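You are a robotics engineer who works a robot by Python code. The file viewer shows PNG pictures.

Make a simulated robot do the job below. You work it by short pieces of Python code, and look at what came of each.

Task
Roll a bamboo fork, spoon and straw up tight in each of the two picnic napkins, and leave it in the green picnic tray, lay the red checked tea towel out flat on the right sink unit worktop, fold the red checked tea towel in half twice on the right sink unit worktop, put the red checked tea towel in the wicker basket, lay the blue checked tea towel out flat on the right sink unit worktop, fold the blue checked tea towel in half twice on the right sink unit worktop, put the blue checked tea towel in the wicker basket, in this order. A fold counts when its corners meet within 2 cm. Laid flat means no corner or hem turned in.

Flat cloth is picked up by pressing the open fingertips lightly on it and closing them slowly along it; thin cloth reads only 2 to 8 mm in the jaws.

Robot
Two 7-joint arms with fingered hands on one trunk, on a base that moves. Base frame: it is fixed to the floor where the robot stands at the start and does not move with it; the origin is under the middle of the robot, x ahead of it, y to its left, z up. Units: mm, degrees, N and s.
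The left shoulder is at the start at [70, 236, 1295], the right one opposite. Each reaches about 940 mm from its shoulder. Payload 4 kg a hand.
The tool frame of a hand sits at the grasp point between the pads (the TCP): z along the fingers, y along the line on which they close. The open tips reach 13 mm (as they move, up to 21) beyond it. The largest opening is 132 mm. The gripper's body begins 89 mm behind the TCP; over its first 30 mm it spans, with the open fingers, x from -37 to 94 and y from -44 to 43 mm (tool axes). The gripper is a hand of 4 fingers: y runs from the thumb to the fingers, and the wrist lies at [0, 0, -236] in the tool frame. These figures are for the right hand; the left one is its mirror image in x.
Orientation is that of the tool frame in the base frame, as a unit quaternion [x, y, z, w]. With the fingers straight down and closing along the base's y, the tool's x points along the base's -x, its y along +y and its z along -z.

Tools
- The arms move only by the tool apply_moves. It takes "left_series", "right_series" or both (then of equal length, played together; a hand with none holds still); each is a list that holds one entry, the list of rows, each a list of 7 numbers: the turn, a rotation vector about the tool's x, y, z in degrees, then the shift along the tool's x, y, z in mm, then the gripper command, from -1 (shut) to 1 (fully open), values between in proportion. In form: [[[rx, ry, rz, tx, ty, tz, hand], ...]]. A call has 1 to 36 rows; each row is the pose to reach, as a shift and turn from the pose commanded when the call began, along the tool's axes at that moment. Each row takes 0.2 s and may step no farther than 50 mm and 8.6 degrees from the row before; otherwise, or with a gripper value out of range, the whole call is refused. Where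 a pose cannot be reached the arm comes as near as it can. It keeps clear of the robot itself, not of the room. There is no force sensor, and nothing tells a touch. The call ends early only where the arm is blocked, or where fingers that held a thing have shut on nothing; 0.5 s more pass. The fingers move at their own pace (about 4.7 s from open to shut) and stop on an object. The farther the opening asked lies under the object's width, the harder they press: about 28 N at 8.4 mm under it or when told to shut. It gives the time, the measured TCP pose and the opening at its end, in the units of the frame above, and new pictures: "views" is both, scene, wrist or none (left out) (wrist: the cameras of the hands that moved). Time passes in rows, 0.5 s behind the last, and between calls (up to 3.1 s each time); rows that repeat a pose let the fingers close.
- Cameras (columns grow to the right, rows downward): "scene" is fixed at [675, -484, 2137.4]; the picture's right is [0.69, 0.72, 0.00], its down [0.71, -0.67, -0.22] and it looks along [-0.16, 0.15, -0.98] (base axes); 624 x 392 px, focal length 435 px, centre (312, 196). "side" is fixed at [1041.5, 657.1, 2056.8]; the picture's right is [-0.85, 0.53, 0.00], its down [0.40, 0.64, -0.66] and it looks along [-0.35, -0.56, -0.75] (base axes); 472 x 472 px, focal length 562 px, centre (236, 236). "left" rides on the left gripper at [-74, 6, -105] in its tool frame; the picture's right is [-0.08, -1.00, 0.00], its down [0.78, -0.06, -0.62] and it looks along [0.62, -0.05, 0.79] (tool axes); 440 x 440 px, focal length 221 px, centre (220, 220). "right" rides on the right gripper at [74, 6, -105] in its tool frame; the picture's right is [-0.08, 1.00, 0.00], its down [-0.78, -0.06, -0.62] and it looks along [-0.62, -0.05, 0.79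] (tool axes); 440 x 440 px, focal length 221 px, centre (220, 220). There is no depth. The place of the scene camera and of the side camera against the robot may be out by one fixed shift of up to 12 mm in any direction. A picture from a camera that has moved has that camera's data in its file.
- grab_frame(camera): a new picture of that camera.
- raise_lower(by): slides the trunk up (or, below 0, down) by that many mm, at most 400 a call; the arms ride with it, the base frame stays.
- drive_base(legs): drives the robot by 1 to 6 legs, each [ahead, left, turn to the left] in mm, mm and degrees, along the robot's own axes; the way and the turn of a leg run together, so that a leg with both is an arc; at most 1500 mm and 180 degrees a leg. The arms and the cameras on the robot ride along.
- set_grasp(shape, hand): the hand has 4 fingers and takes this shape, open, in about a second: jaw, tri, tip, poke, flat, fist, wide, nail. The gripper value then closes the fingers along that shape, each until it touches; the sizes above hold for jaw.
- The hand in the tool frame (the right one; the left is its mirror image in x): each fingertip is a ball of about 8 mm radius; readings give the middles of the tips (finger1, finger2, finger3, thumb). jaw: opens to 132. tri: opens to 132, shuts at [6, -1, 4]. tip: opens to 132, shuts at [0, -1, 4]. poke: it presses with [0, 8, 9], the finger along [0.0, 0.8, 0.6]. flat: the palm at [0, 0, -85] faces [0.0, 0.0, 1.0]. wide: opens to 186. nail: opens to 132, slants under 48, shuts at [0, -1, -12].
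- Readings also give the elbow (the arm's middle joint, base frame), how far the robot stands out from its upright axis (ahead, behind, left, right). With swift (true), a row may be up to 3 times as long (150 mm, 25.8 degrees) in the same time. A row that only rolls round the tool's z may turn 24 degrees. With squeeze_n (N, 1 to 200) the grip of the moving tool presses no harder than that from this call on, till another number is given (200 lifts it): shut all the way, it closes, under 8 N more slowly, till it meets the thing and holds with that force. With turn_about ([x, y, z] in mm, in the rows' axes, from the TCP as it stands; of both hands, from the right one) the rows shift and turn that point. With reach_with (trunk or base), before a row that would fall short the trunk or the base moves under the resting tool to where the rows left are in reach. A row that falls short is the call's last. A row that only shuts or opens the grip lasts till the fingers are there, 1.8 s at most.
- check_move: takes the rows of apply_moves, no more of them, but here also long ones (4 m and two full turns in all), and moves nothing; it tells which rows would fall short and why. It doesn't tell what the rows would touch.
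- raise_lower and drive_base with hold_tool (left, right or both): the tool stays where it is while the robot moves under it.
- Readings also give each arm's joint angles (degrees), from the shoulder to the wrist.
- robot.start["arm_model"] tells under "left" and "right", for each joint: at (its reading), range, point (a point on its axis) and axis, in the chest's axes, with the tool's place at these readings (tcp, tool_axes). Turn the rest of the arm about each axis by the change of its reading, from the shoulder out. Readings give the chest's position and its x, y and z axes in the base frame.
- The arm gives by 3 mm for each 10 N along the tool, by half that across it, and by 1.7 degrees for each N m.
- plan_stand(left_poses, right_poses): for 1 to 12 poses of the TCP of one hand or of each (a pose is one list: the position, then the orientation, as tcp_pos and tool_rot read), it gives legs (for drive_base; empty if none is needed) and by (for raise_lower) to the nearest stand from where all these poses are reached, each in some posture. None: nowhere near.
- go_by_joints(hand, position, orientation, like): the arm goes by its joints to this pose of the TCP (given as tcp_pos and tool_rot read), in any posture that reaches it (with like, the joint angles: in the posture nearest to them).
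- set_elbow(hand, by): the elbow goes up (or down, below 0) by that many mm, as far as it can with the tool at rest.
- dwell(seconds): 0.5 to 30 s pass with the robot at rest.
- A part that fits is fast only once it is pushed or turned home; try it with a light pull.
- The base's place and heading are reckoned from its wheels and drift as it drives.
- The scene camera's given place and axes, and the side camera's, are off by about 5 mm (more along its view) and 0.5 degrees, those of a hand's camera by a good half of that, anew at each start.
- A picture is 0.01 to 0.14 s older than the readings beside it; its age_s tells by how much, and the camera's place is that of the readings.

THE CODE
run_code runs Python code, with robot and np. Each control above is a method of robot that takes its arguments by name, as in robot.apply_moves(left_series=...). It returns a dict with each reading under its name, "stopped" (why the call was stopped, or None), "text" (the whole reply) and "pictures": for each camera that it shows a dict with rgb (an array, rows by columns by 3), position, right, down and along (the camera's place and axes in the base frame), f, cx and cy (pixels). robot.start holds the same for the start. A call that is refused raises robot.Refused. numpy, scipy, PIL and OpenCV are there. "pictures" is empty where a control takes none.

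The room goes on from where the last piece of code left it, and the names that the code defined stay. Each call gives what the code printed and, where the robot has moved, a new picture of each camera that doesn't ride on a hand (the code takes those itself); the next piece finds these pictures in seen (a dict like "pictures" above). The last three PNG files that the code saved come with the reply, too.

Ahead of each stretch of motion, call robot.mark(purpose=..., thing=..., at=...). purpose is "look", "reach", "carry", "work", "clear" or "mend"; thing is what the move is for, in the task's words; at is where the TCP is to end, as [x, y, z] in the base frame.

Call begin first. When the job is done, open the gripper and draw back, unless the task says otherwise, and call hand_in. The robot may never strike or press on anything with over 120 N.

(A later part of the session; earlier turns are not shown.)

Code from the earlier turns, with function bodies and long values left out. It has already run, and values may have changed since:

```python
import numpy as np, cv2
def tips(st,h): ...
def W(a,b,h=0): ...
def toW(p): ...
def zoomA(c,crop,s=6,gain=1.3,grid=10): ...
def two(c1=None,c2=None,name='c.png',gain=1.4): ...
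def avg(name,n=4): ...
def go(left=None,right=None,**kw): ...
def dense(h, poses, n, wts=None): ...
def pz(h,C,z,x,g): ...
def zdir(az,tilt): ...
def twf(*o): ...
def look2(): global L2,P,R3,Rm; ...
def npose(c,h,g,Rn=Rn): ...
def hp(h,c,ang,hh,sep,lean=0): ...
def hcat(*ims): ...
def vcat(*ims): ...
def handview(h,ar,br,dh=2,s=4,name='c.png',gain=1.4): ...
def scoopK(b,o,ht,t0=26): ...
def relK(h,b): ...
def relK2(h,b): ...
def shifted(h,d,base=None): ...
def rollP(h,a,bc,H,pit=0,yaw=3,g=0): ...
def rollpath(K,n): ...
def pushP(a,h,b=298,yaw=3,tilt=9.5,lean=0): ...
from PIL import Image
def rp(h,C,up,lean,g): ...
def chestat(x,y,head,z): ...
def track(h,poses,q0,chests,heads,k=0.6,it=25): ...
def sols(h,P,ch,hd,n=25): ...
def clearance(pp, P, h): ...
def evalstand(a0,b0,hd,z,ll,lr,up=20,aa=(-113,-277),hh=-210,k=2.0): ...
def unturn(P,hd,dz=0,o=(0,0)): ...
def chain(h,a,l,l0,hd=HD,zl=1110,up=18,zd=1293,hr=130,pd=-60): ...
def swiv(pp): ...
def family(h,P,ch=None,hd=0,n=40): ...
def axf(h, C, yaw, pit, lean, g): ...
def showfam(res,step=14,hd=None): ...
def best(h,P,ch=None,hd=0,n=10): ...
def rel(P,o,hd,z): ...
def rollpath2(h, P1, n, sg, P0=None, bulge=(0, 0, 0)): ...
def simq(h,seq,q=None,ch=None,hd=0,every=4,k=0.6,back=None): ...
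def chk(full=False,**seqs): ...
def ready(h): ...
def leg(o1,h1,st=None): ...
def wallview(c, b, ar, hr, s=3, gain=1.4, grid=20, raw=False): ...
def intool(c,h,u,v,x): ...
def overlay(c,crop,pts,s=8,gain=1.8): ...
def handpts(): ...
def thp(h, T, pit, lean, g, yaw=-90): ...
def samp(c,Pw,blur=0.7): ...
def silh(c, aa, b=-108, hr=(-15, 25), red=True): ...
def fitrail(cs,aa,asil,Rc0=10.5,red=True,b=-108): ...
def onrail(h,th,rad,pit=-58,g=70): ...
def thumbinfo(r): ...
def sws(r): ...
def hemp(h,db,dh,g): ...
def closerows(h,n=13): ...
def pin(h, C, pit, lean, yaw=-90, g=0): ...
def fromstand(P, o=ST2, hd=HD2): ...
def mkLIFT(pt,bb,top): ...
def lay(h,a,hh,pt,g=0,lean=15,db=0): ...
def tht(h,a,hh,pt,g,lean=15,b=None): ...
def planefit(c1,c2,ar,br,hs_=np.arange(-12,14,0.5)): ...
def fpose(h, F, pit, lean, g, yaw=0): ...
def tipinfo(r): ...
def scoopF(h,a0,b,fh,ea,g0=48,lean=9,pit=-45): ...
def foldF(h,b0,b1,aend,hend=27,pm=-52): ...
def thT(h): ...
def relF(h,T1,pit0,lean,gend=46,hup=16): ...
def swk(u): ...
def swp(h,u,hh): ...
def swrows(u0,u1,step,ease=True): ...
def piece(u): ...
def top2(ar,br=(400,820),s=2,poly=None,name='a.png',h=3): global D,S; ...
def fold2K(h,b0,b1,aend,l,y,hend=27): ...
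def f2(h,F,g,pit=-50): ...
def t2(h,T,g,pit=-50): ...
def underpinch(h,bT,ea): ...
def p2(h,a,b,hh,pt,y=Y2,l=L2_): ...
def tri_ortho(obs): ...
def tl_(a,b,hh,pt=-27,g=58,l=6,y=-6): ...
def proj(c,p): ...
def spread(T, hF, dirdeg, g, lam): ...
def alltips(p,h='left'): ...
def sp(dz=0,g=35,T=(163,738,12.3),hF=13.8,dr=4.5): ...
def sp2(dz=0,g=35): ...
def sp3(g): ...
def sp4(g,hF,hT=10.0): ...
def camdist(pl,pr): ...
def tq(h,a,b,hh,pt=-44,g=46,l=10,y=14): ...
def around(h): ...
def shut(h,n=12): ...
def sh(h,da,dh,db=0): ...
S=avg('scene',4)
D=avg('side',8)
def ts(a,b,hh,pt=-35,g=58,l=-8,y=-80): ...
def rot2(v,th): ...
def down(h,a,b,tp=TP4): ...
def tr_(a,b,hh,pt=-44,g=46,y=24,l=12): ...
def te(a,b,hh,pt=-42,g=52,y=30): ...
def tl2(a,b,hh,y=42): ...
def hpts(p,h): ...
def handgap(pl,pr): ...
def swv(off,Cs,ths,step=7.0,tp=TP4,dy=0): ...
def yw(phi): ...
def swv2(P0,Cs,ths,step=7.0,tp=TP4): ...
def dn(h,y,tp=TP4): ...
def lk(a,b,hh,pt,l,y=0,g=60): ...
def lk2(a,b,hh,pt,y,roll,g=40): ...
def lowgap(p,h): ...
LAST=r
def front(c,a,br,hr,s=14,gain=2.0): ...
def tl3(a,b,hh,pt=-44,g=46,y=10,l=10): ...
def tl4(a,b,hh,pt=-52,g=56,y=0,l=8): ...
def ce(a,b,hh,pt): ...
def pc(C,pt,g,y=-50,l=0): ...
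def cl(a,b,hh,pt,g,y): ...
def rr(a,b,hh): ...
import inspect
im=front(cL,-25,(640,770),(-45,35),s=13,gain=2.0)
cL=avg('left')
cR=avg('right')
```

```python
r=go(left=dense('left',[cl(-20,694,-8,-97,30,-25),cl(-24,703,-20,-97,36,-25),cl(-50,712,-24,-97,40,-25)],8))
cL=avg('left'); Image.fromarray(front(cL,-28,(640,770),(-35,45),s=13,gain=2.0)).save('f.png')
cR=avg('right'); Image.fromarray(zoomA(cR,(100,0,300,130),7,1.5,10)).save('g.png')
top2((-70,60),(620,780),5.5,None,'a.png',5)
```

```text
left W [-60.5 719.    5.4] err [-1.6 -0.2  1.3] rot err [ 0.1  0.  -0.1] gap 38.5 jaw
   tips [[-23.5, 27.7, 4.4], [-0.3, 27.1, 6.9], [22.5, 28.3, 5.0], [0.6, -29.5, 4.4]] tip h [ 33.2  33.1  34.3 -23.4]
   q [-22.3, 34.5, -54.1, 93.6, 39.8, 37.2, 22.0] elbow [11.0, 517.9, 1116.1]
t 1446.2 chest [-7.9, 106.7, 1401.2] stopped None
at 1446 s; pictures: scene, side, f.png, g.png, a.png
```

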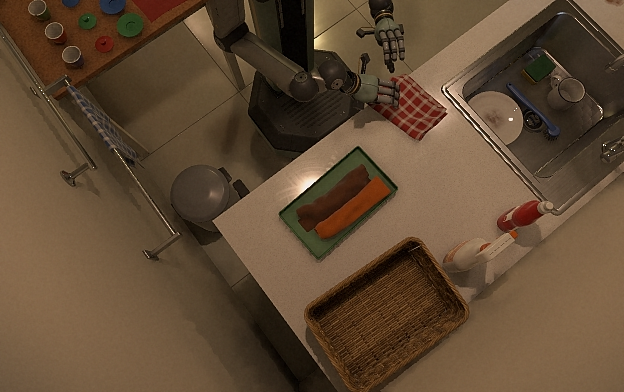

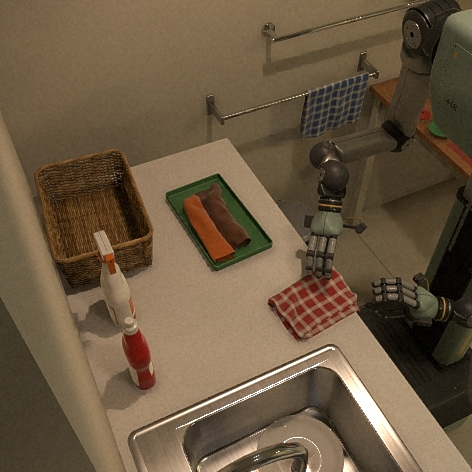

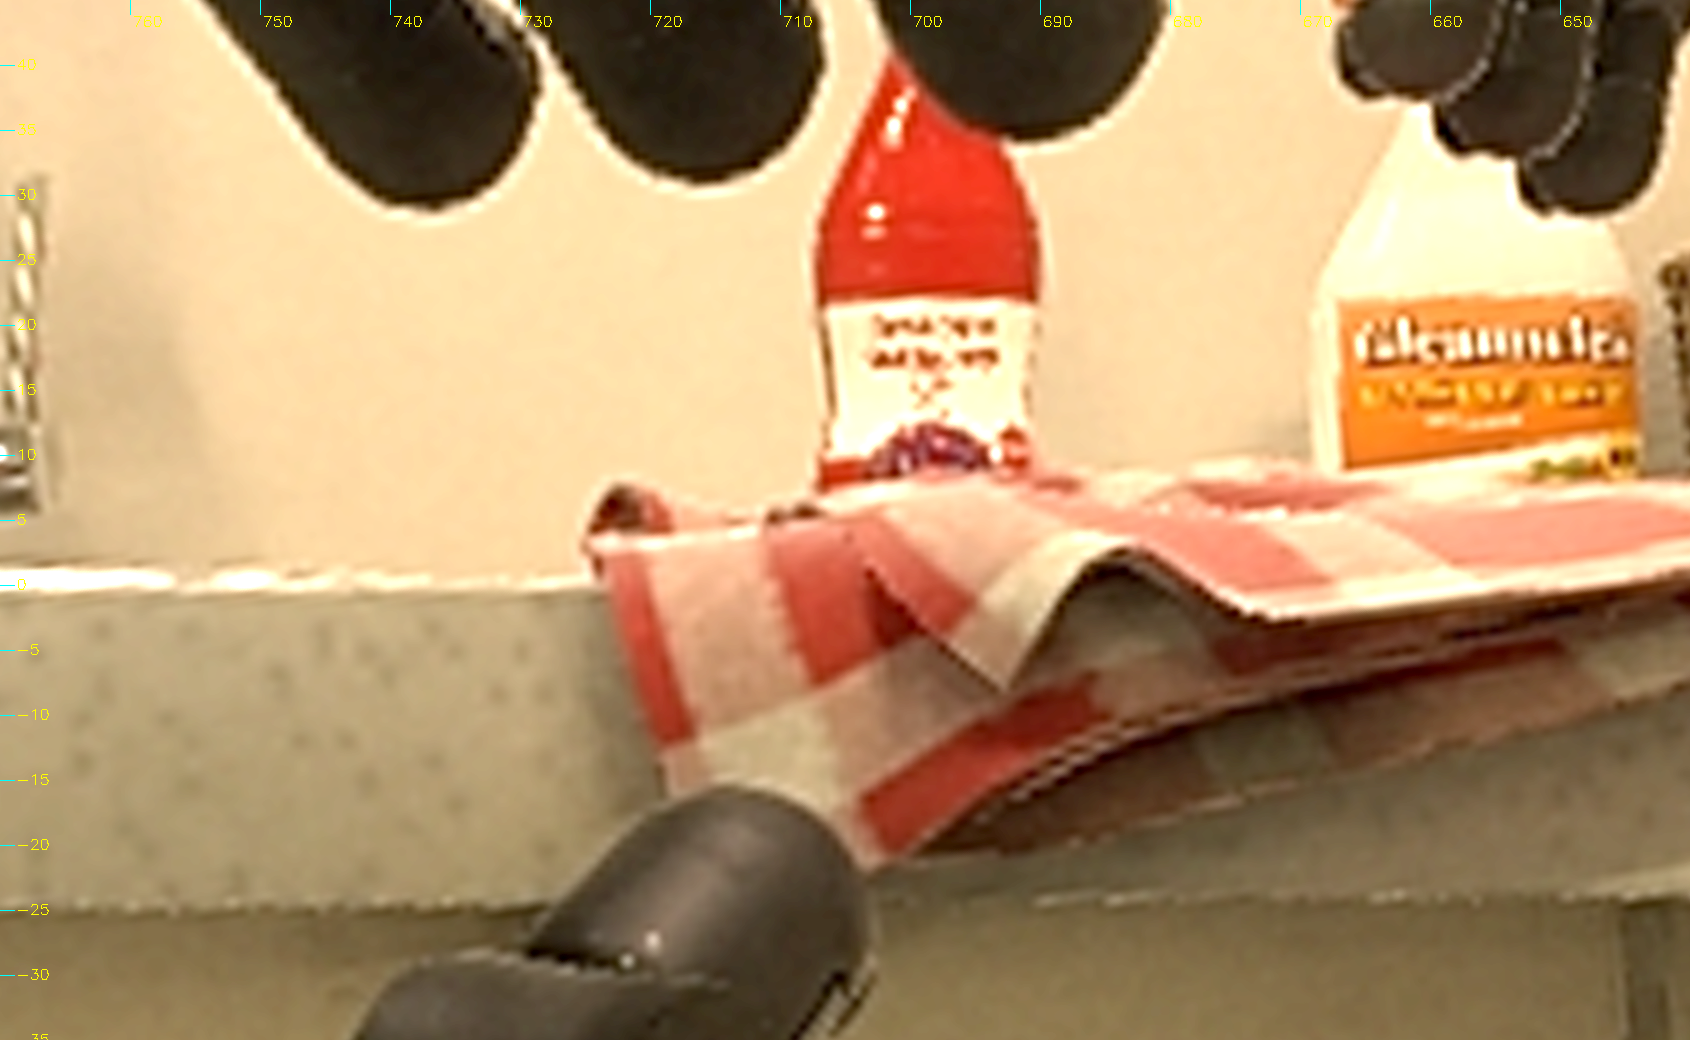

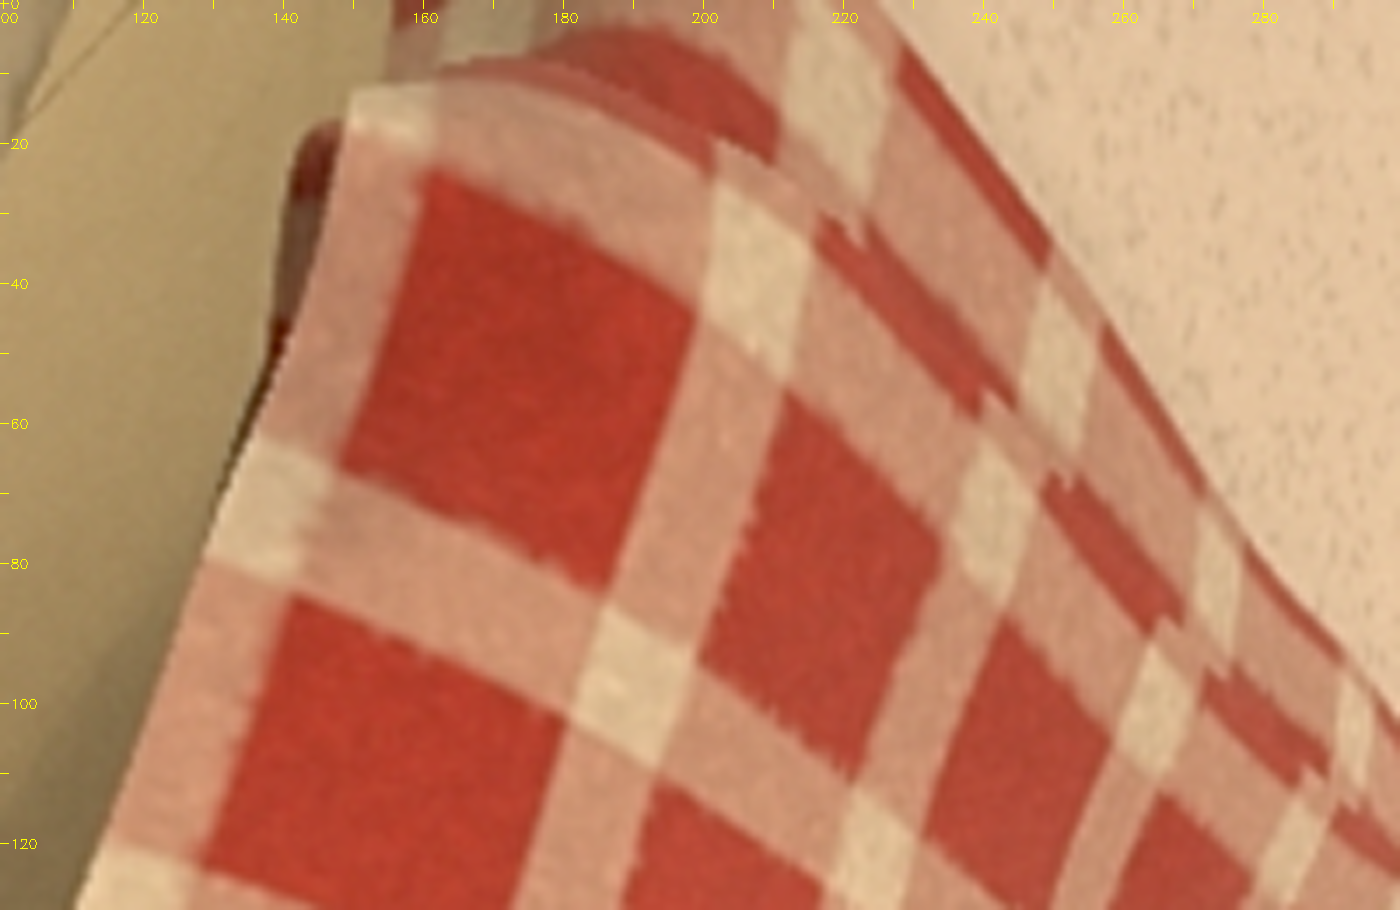

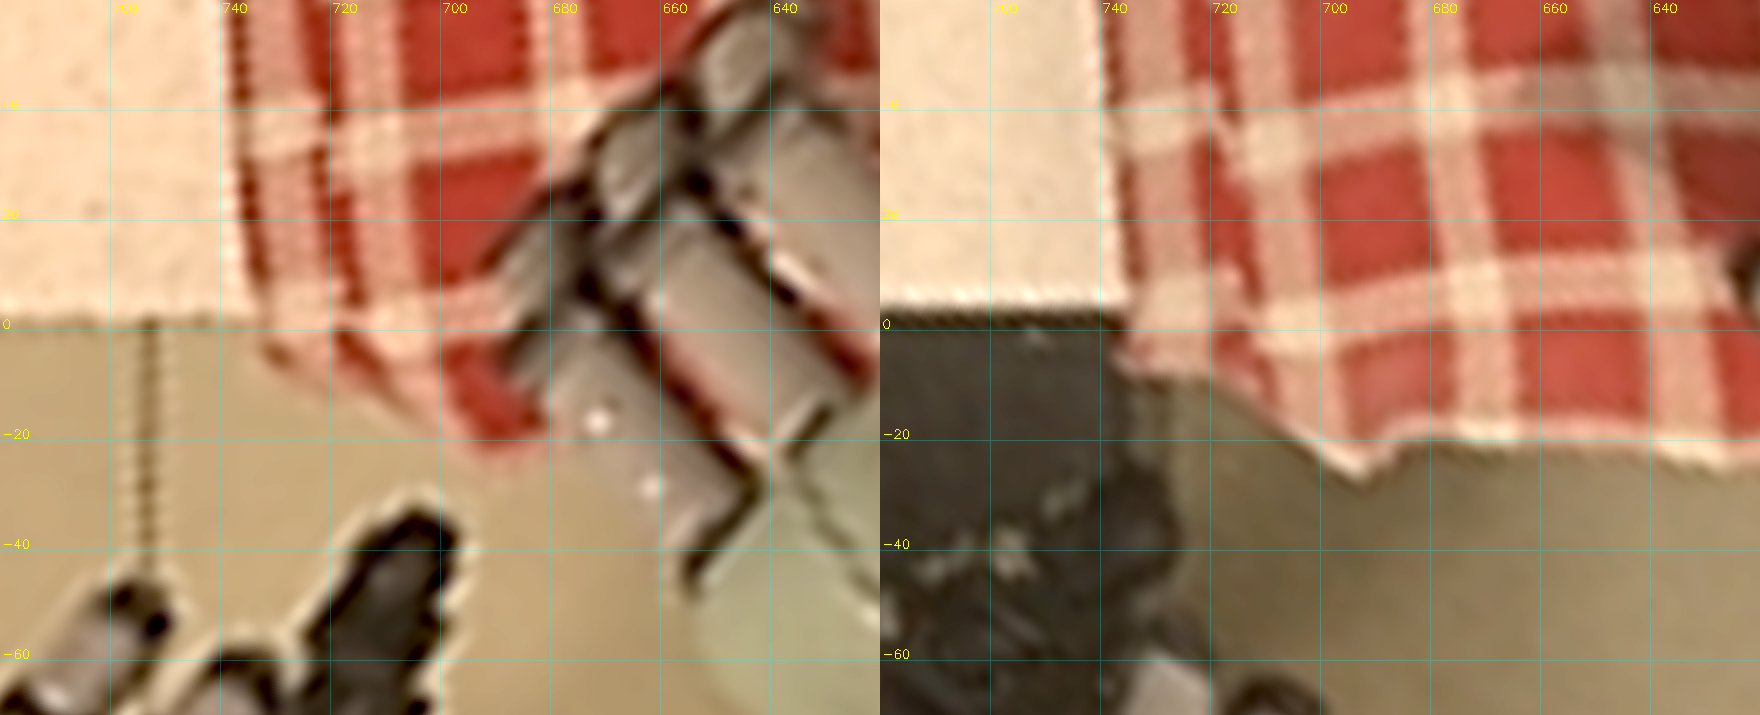

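```python
cL0=cL; D0=D; S0=S
r=go(left=dense('left',[cl(-44,692,-25,-97,34,-25)],4))
cL=avg('left'); Image.fromarray(front(cL,-28,(640,770),(-35,45),s=13,gain=2.0)).save('f.png')
print(toW(cL0['position']).round(1),toW(cL['position']).round(1),toW(D0['position']).round(0),toW(S0['position']).round(0))
def tri(rays):
    A=np.zeros((3,3)); b=np.zeros(3)
    for o,p in rays:
        o=np.array(o,float); d=np.array(p,float)-o; d/=np.linalg.norm(d); M=np.eye(3)-np.outer(d,d); A+=M; b+=M@o
    return np.linalg.solve(A,b)
print(tri([(toW(cL0['position']),(-28,693,-8)),(toW(D0['position']),(-27,693-5,5))]).round(1))
```

```text
left W [-53.3 699.    1. ] err [-0.7 -0.1  0.9] rot err [ 0.1  0.  -0.1] gap 33.7 jaw
   tips [[-23.3, 24.8, 5.0], [0.0, 23.1, 5.8], [23.1, 25.7, 4.8], [-0.4, -25.4, 2.9]] tip h [ 26.   24.6  27.3 -23.9]
   q [-20.0, 32.2, -56.2, 92.0, 40.1, 36.1, 21.2] elbow [17.9, 504.1, 1105.9]
t 1447.4 chest [-7.6, 106.5, 1400.9] stopped None
[-188.5  709.6   -3.5] [-181.7  689.5   -7.8] [ 591. 1289. 1145.] [ 339.  111. 1232.]
[-30.7 688.6  -5.3]
at 1447 s; pictures: scene, side, f.png
```

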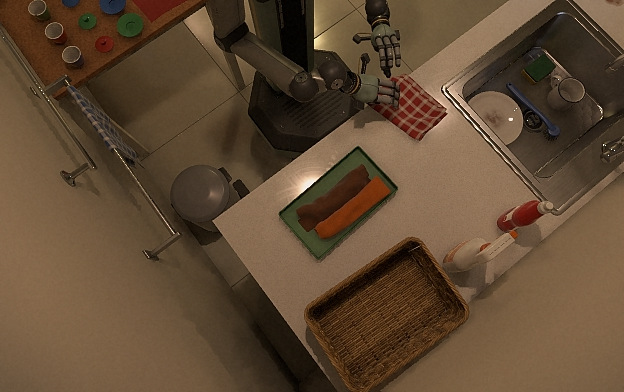

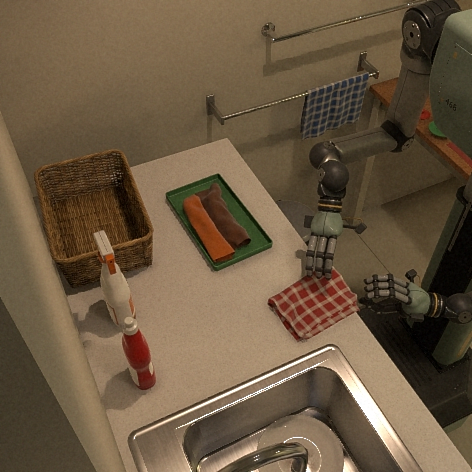

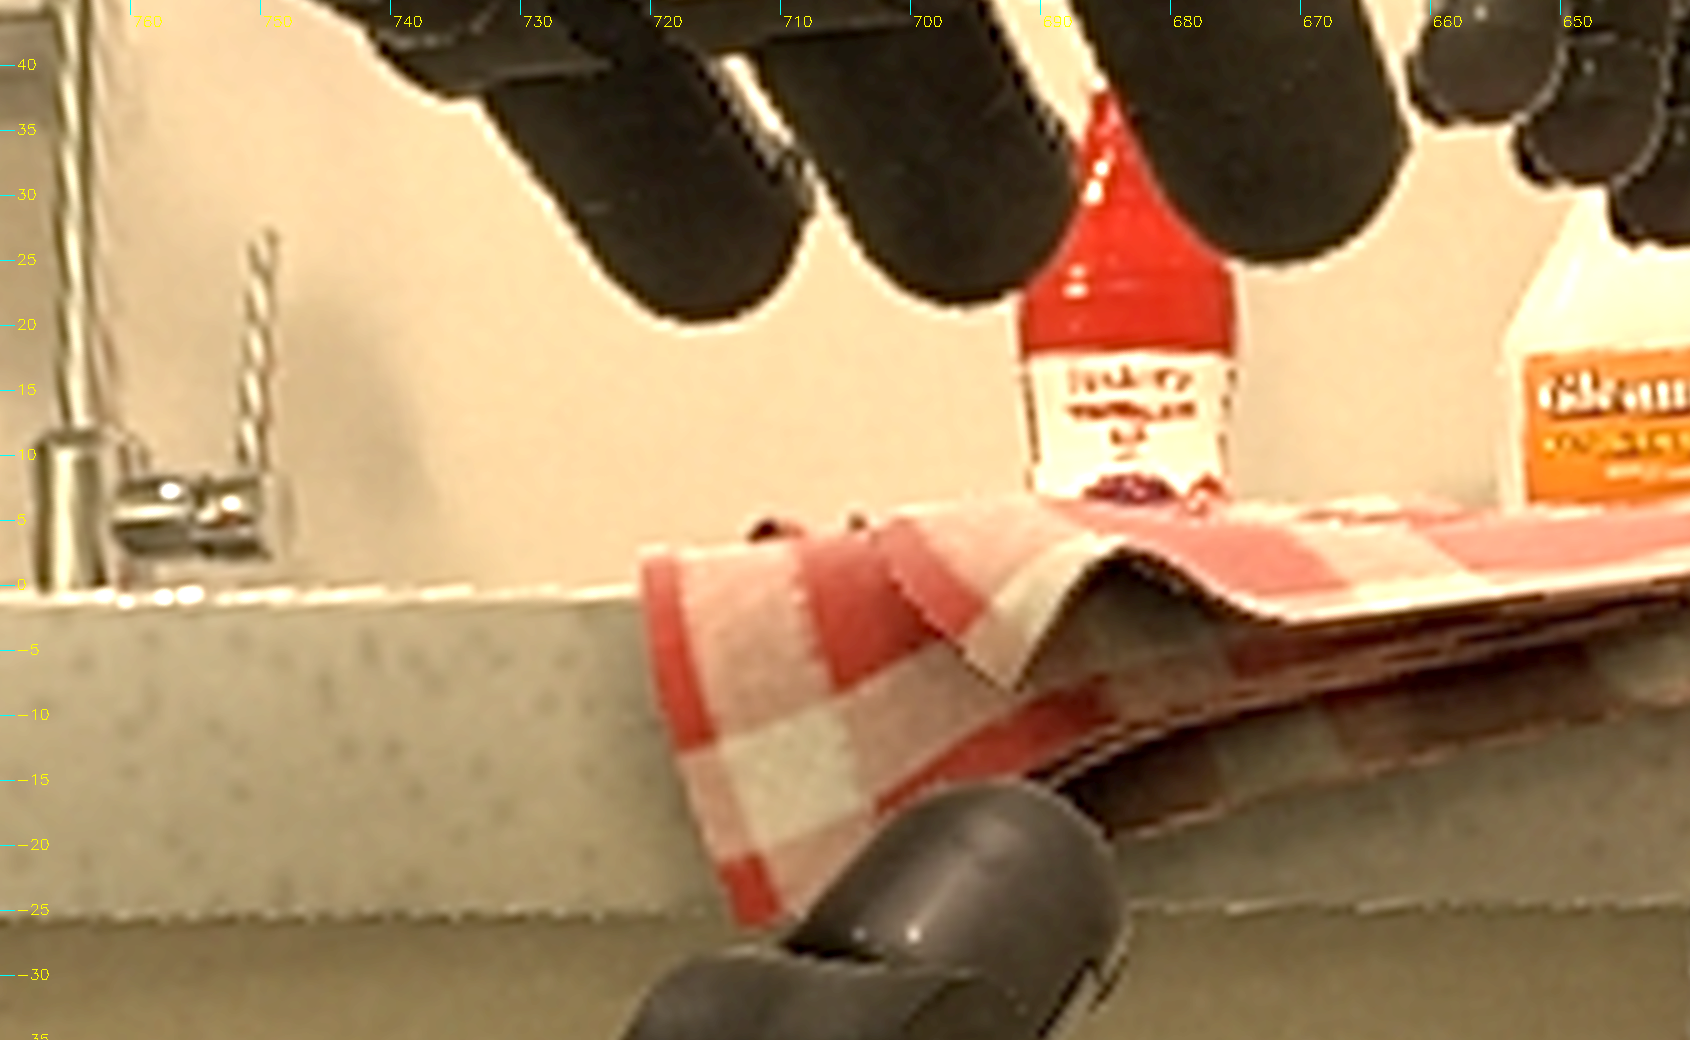

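```python
rows=dense('left',[cl(-30,690,-19,-97,34,-25),cl(-16,688,-17,-97,34,-25)],5)
r=go(left=rows,quiet=True)
rows=dense('left',[cl(-24,689,-18,-97,32,-25),cl(-25,689,-12,-97,28,-25)],3)
r=go(left=rows)
cL=avg('left'); Image.fromarray(front(cL,-24,(640,770),(-35,45),s=13,gain=2.0)).save('f.png')
cR=avg('right'); Image.fromarray(zoomA(cR,(100,0,300,130),7,1.5,10)).save('g.png')
top2((-70,60),(620,780),5.5,None,'a.png',2)
```

```text
left W [-34.4 695.8  11.3] err [-1.1 -0.1  1.2] rot err [ 0.1 -0.1 -0.2] gap 27.5 jaw
   tips [[-23.4, 21.6, 5.7], [-0.4, 22.3, 5.3], [22.8, 22.4, 5.9], [-0.3, -22.4, 2.8]] tip h [ 33.2  34.1  34.5 -10.6]
   q [-18.4, 32.6, -55.7, 93.8, 38.6, 33.5, 20.7] elbow [26.8, 506.0, 1104.9]
t 1449.8 chest [-7.6, 106.6, 1400.9] stopped None
at 1450 s; pictures: scene, side, f.png, g.png, a.png
```

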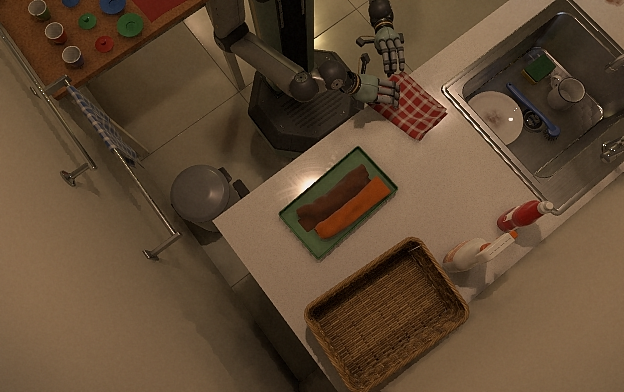

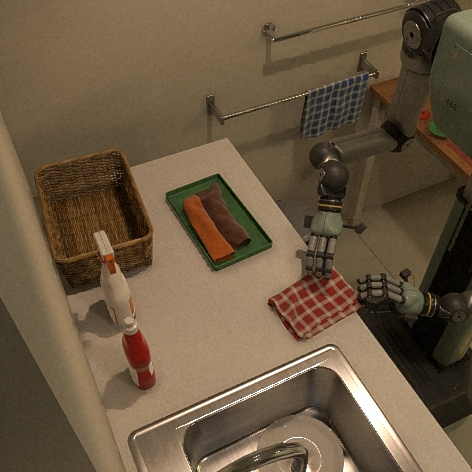

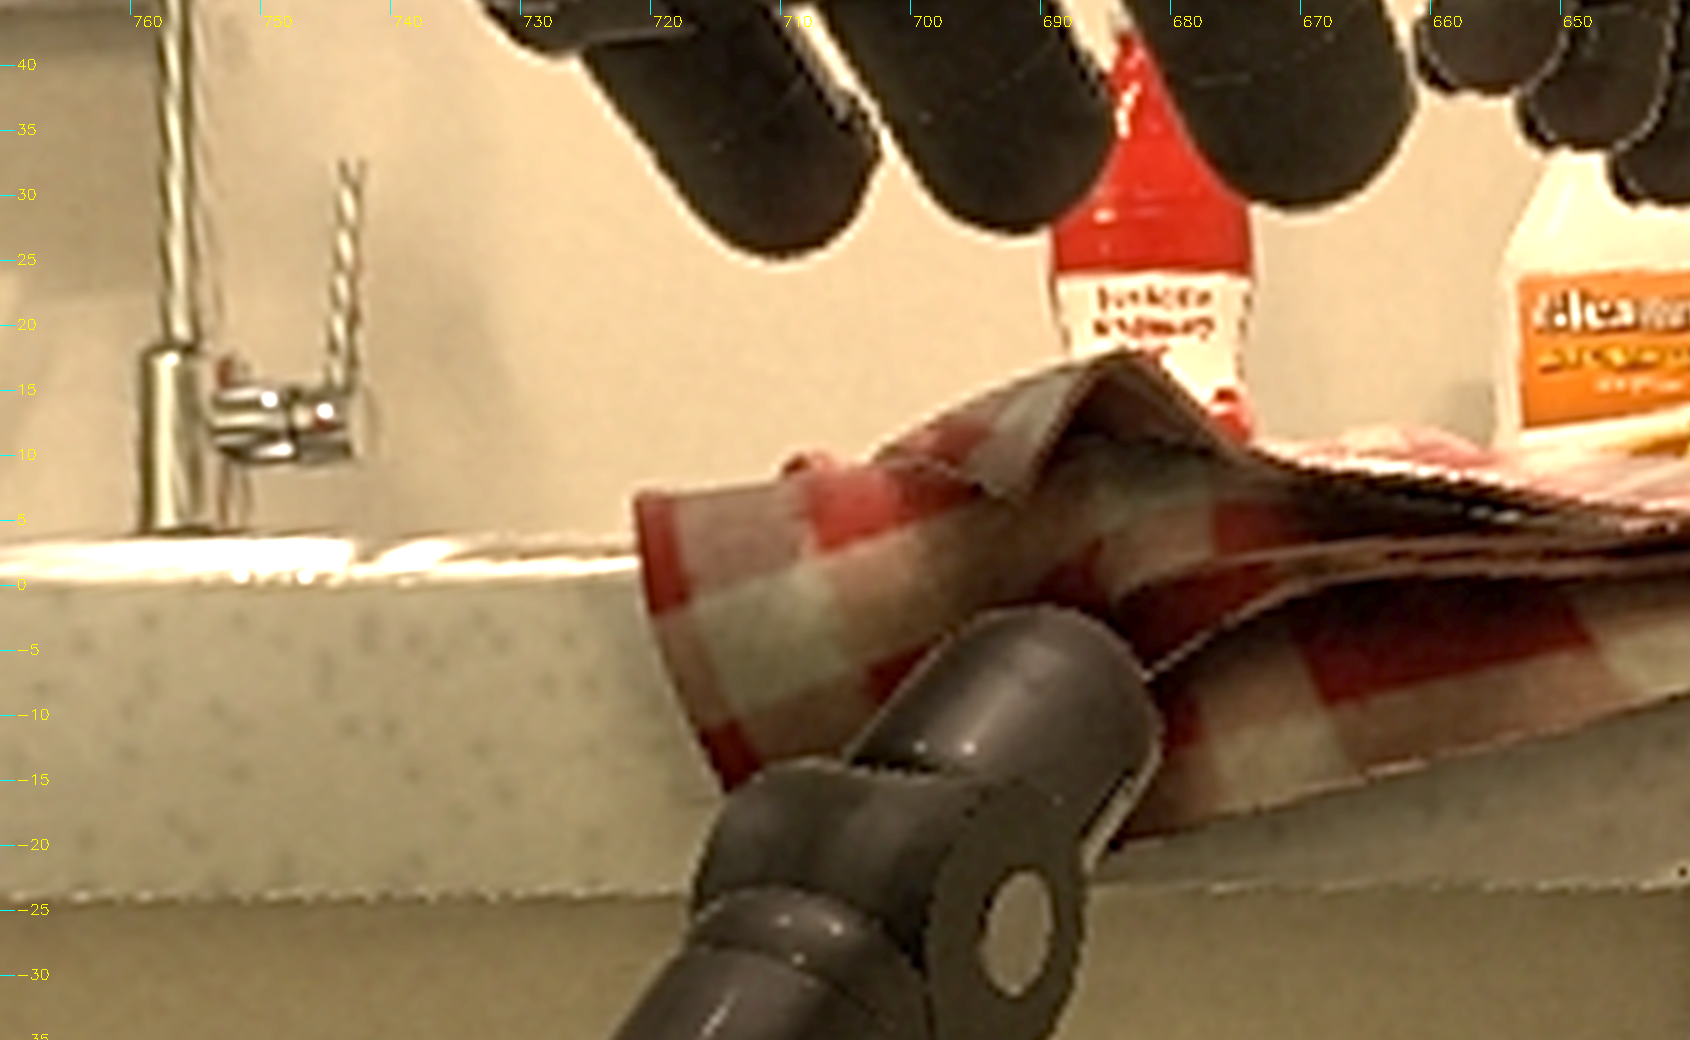

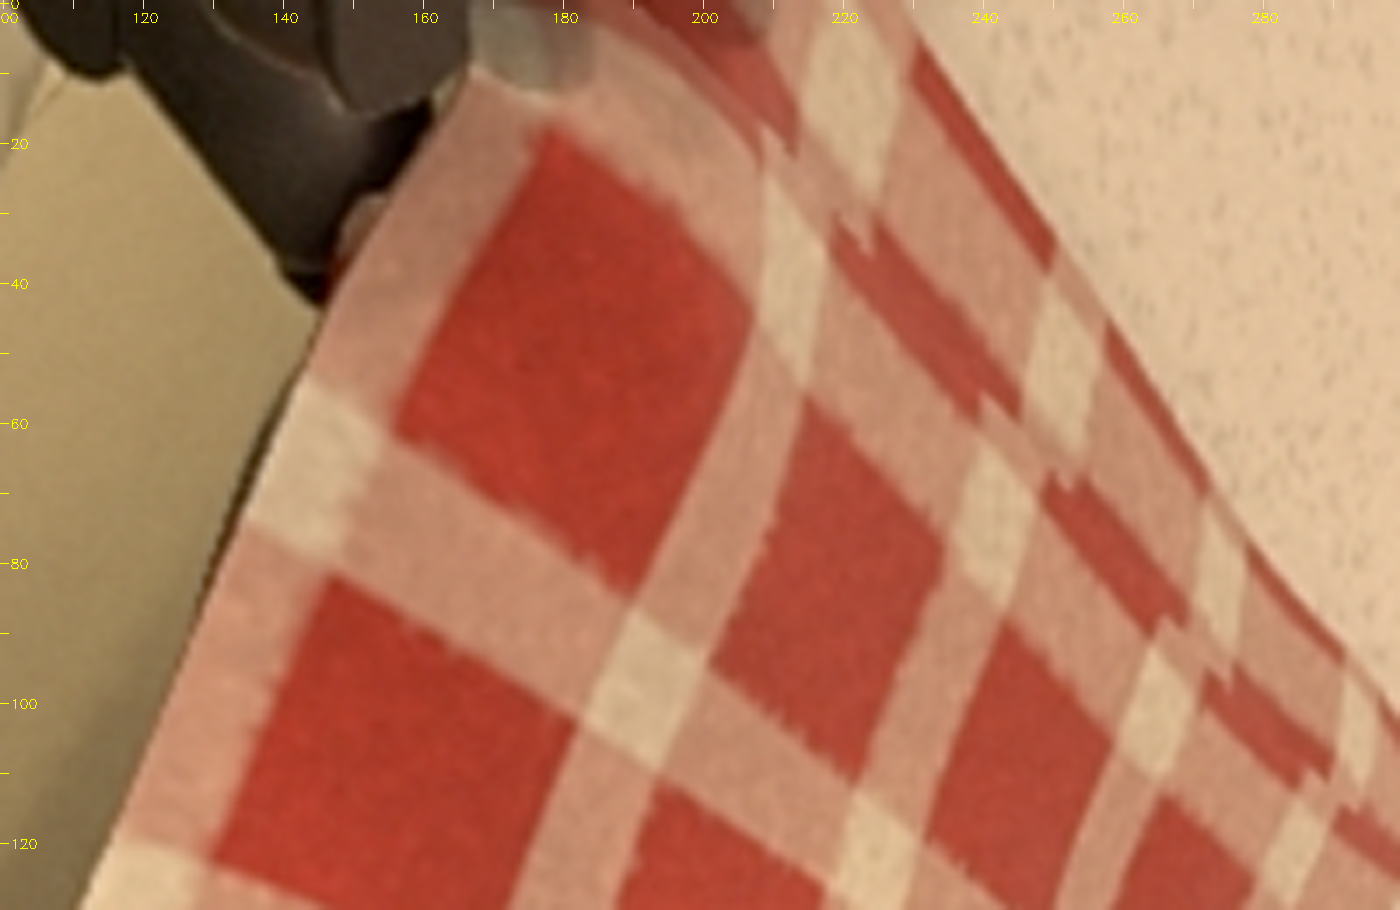

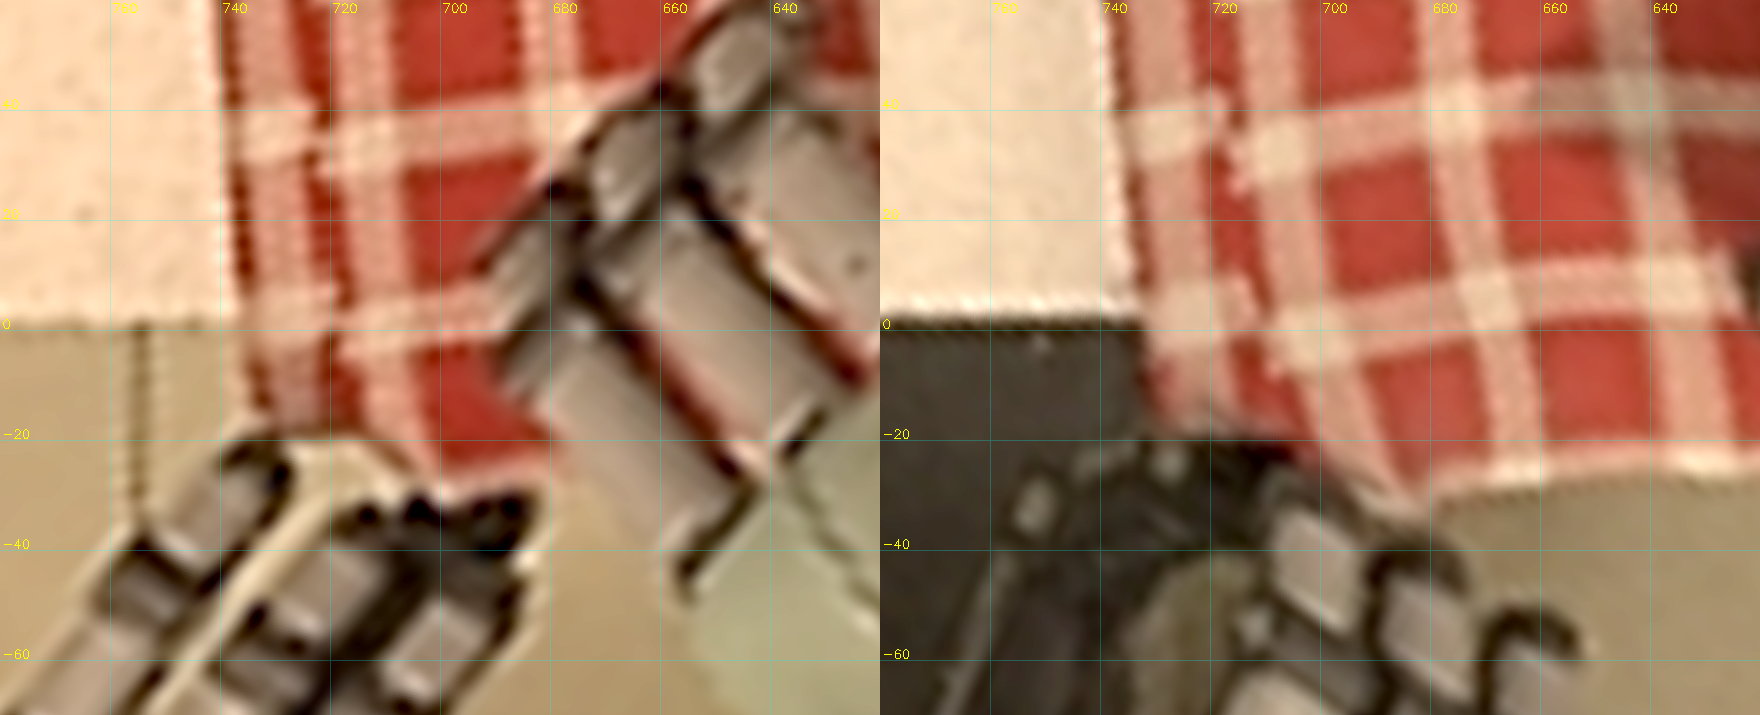

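```python
rows=dense('left',[cl(-18,690,-15,-97,30,-25),cl(-16,694,-27,-97,30,-25),cl(-26,696,-36,-97,30,-25),cl(-36,694,-32,-97,30,-25),cl(-35,693,-25,-97,30,-25)],10)
r=go(left=rows)
cL=avg('left'); Image.fromarray(front(cL,-26,(640,770),(-40,30),s=13,gain=2.0)).save('f.png')
cR=avg('right'); Image.fromarray(zoomA(cR,(100,0,300,130),7,1.5,10)).save('g.png')
top2((-70,60),(620,780),5.5,None,'a.png',-3)
```

```text
left W [-4.460e+01  6.991e+02 -6.000e-01] err [-1.2 -0.9  1.3] rot err [ 0.1  0.  -0.1] gap 27.9 jaw
   tips [[-23.4, 21.6, 5.7], [-0.4, 22.3, 5.3], [22.8, 22.4, 5.9], [0.0, -24.1, 4.3]] tip h [ 21.3  22.2  22.6 -24. ]
   q [-19.4, 31.7, -55.2, 91.4, 38.8, 35.9, 21.2] elbow [20.8, 502.0, 1103.8]
t 1452.3 chest [-7.5, 106.7, 1400.9] stopped None
at 1452 s; pictures: scene, side, f.png, g.png, a.png
```

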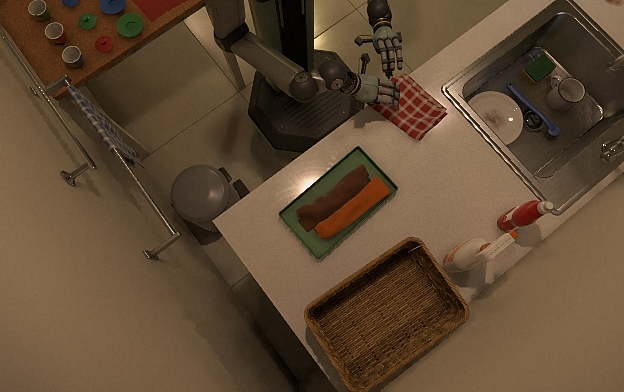

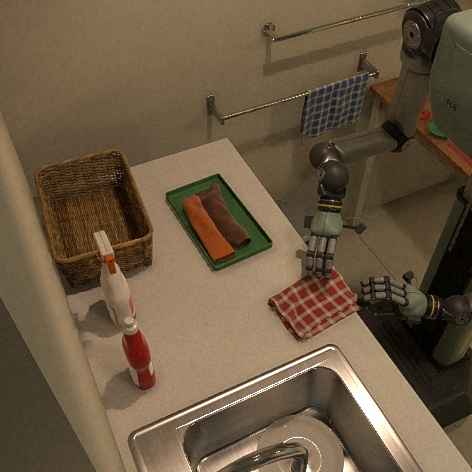

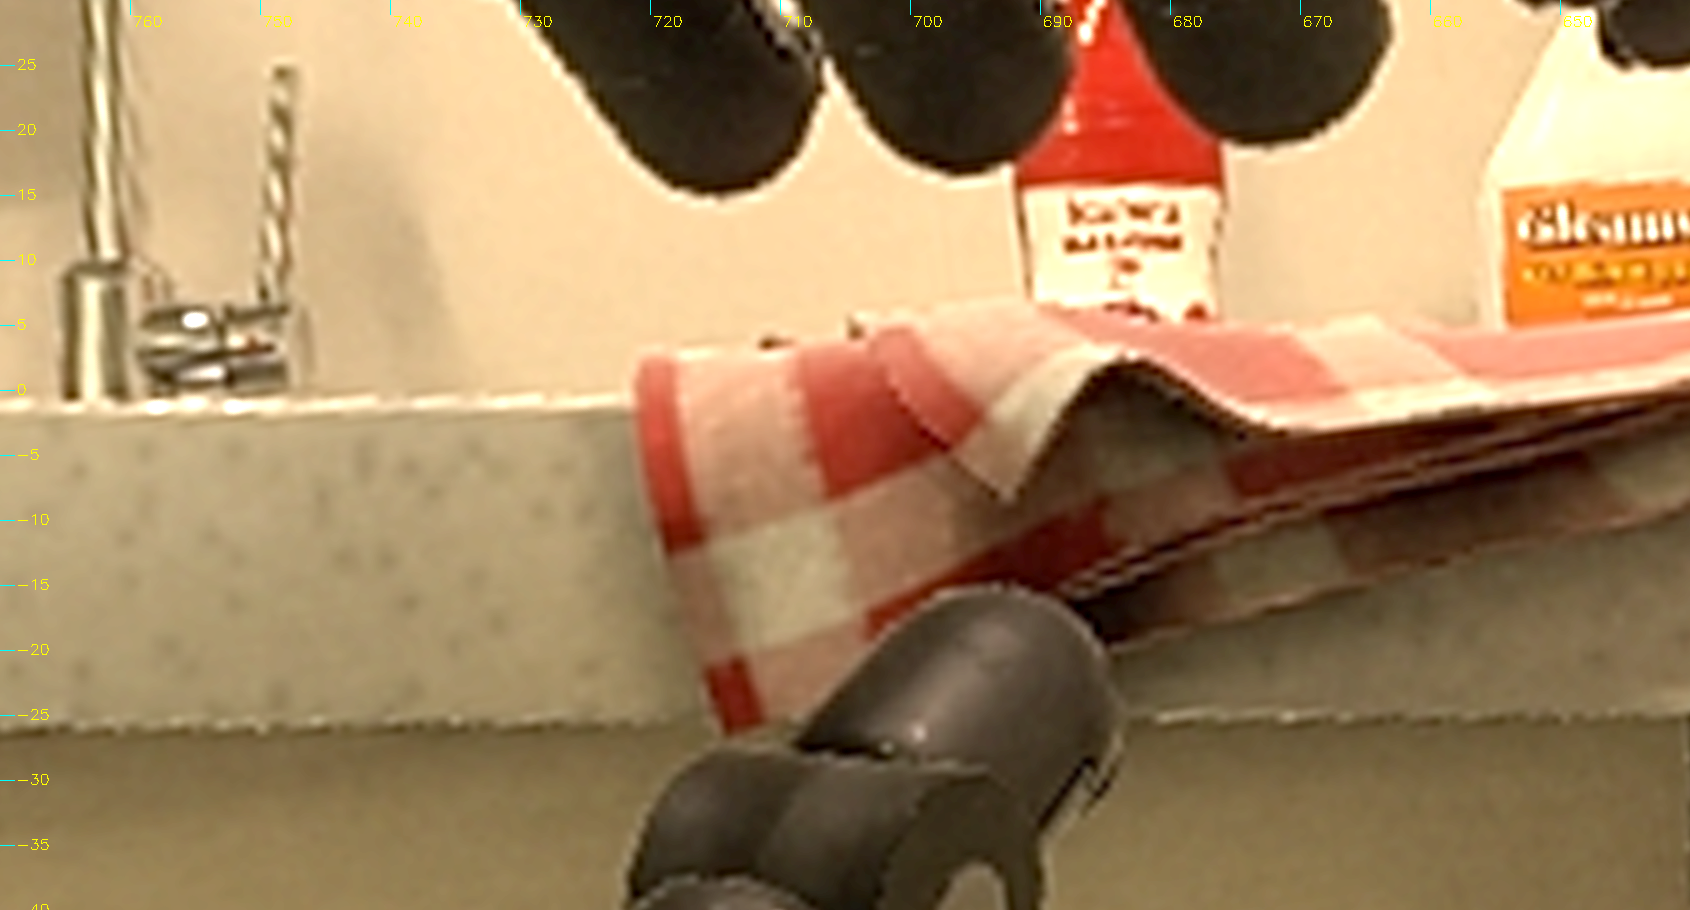

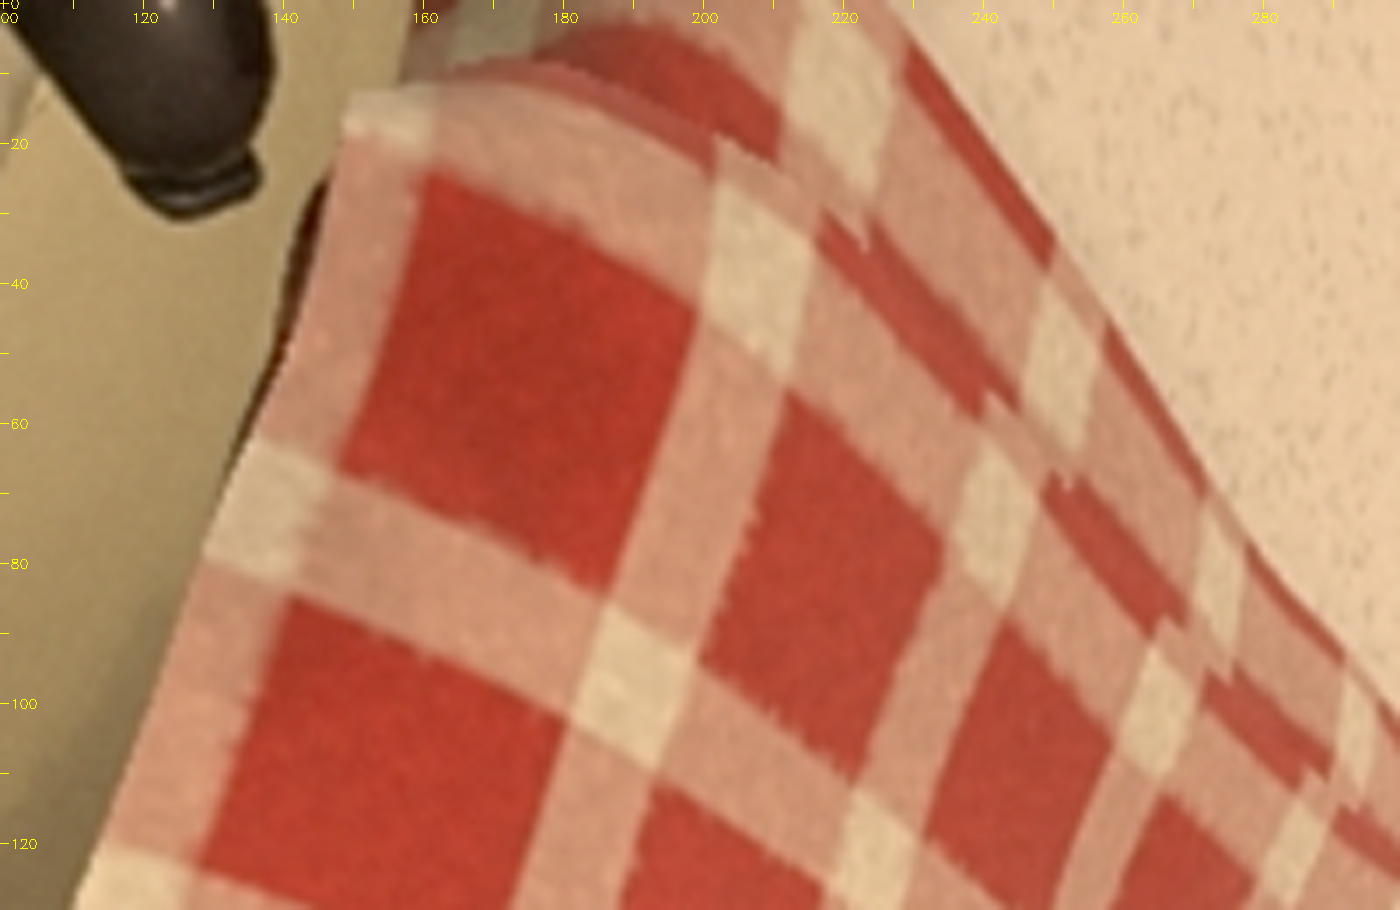

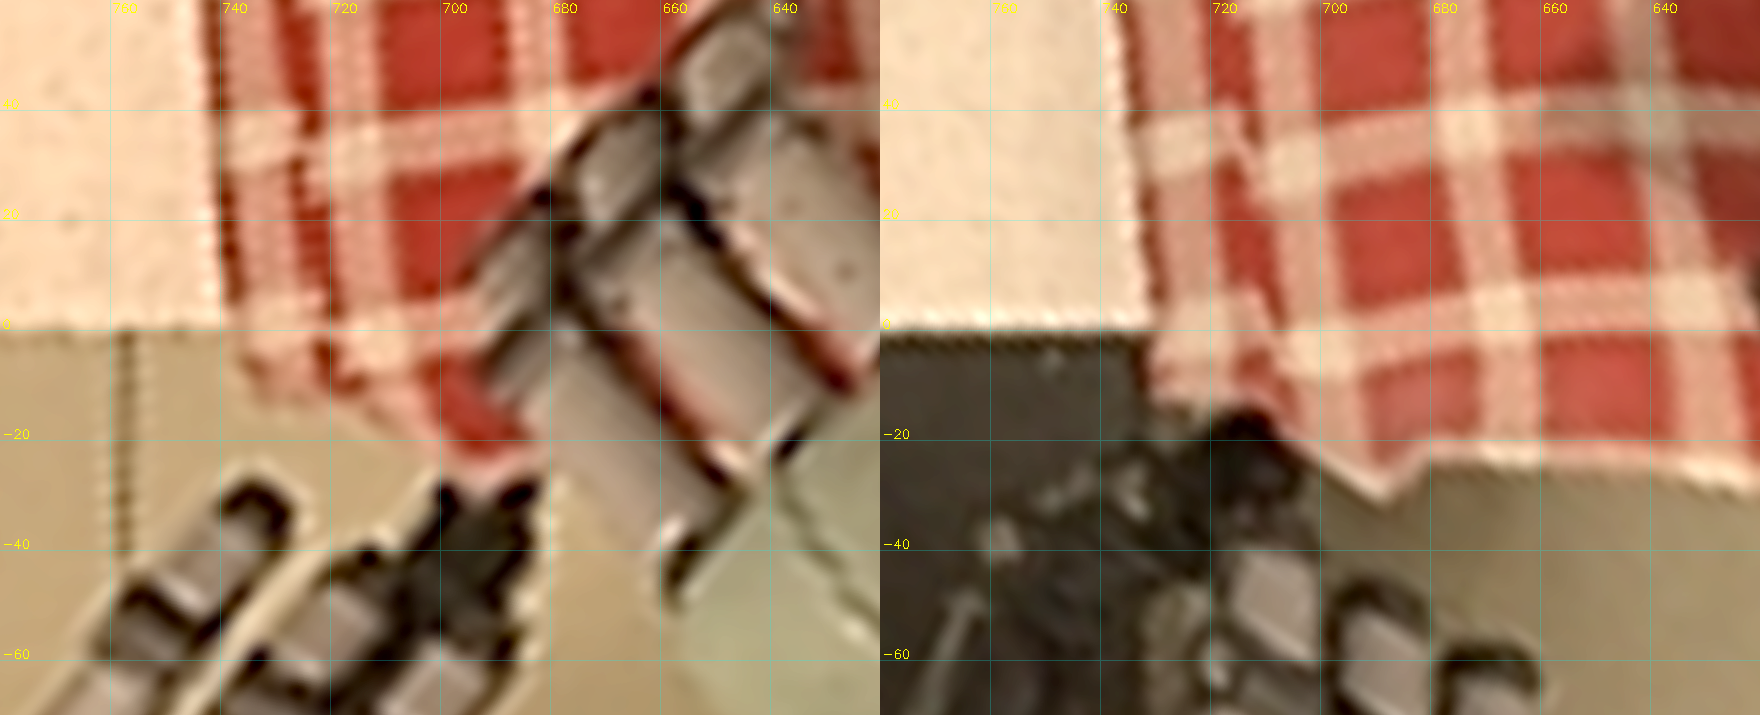

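```python
def rayW(c,u,v):
    d=c['along']+c['right']*(u-c['cx'])/c['f']+c['down']*(v-c['cy'])/c['f']; return (toW(c['position']),toW(c['position']+100*d))
oL=toW(cL['position']); print(toW(cR['position']))
print('white corner of D (stripe/red corner)',tri([(oL,(-26,688.5,3.7)),rayW(cR,160.3,23.5)]).round(1))
print('arch hem',tri([(oL,(-26,687,0.5)),rayW(cR,149,17)]).round(1))
print('tip',tri([(oL,(-26,692.5,-8.5)),rayW(cR,149,13)]).round(1))
for p in [(-26,692,-8),(-30,692,-8),(-22,692,-8),(-35,693,-25),(-20,686,-14),(-16,686,-14)]:
    print(p,proj(cR,W(*p)).round(0))
print(toW(tips(LAST,'left'))[3], proj(cR,tips(LAST,'left')[3]))
```

```text
[-58.92371321 604.1362479  129.3       ]
white corner of D (stripe/red corner) [-22.1 687.9   3.7]
arch hem [-2.71e+01  6.87e+02  4.00e-01]
tip [-25.8 693.2  -8.1]
(-26, 692, -8) [147.  16.]
(-30, 692, -8) [140.   9.]
(-22, 692, -8) [153.  23.]
(-35, 693, -25) [120.  10.]
(-20, 686, -14) [147.  39.]
(-16, 686, -14) [153.  45.]
[-38.2974613  695.60482905 -24.01324851] [116.73040703  -1.17447258]
at 1452 s; pictures: none, as the robot has not moved
```

```python
rows=dense('left',[cl(-29.5,695,-20,-97,30,-25),cl(-29,694.5,-10,-97,30,-25),cl(-29,694,0,-97,30,-25)],7)
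r=go(left=rows)
cL=avg('left'); Image.fromarray(front(cL,-28,(640,770),(-30,40),s=13,gain=2.0)).save('f.png')
cR=avg('right'); Image.fromarray(zoomA(cR,(100,0,300,130),7,1.5,10)).save('g.png')
```

```text
left W [-38.6 700.5  23.3] err [-1.2 -0.5  0.2] rot err [ 0.1  0.  -0.1] gap 27.9 jaw
   tips [[-23.4, 21.6, 5.7], [-0.4, 22.3, 5.3], [22.8, 22.4, 5.9], [0.0, -24.1, 4.3]] tip h [45.2 46.1 46.5 -0.1]
   q [-19.8, 34.3, -55.1, 97.1, 38.3, 32.4, 19.9] elbow [22.9, 516.1, 1112.1]
t 1454.0 chest [-7.8, 106.5, 1400.9] stopped None
at 1454 s; pictures: scene, side, f.png, g.png
```

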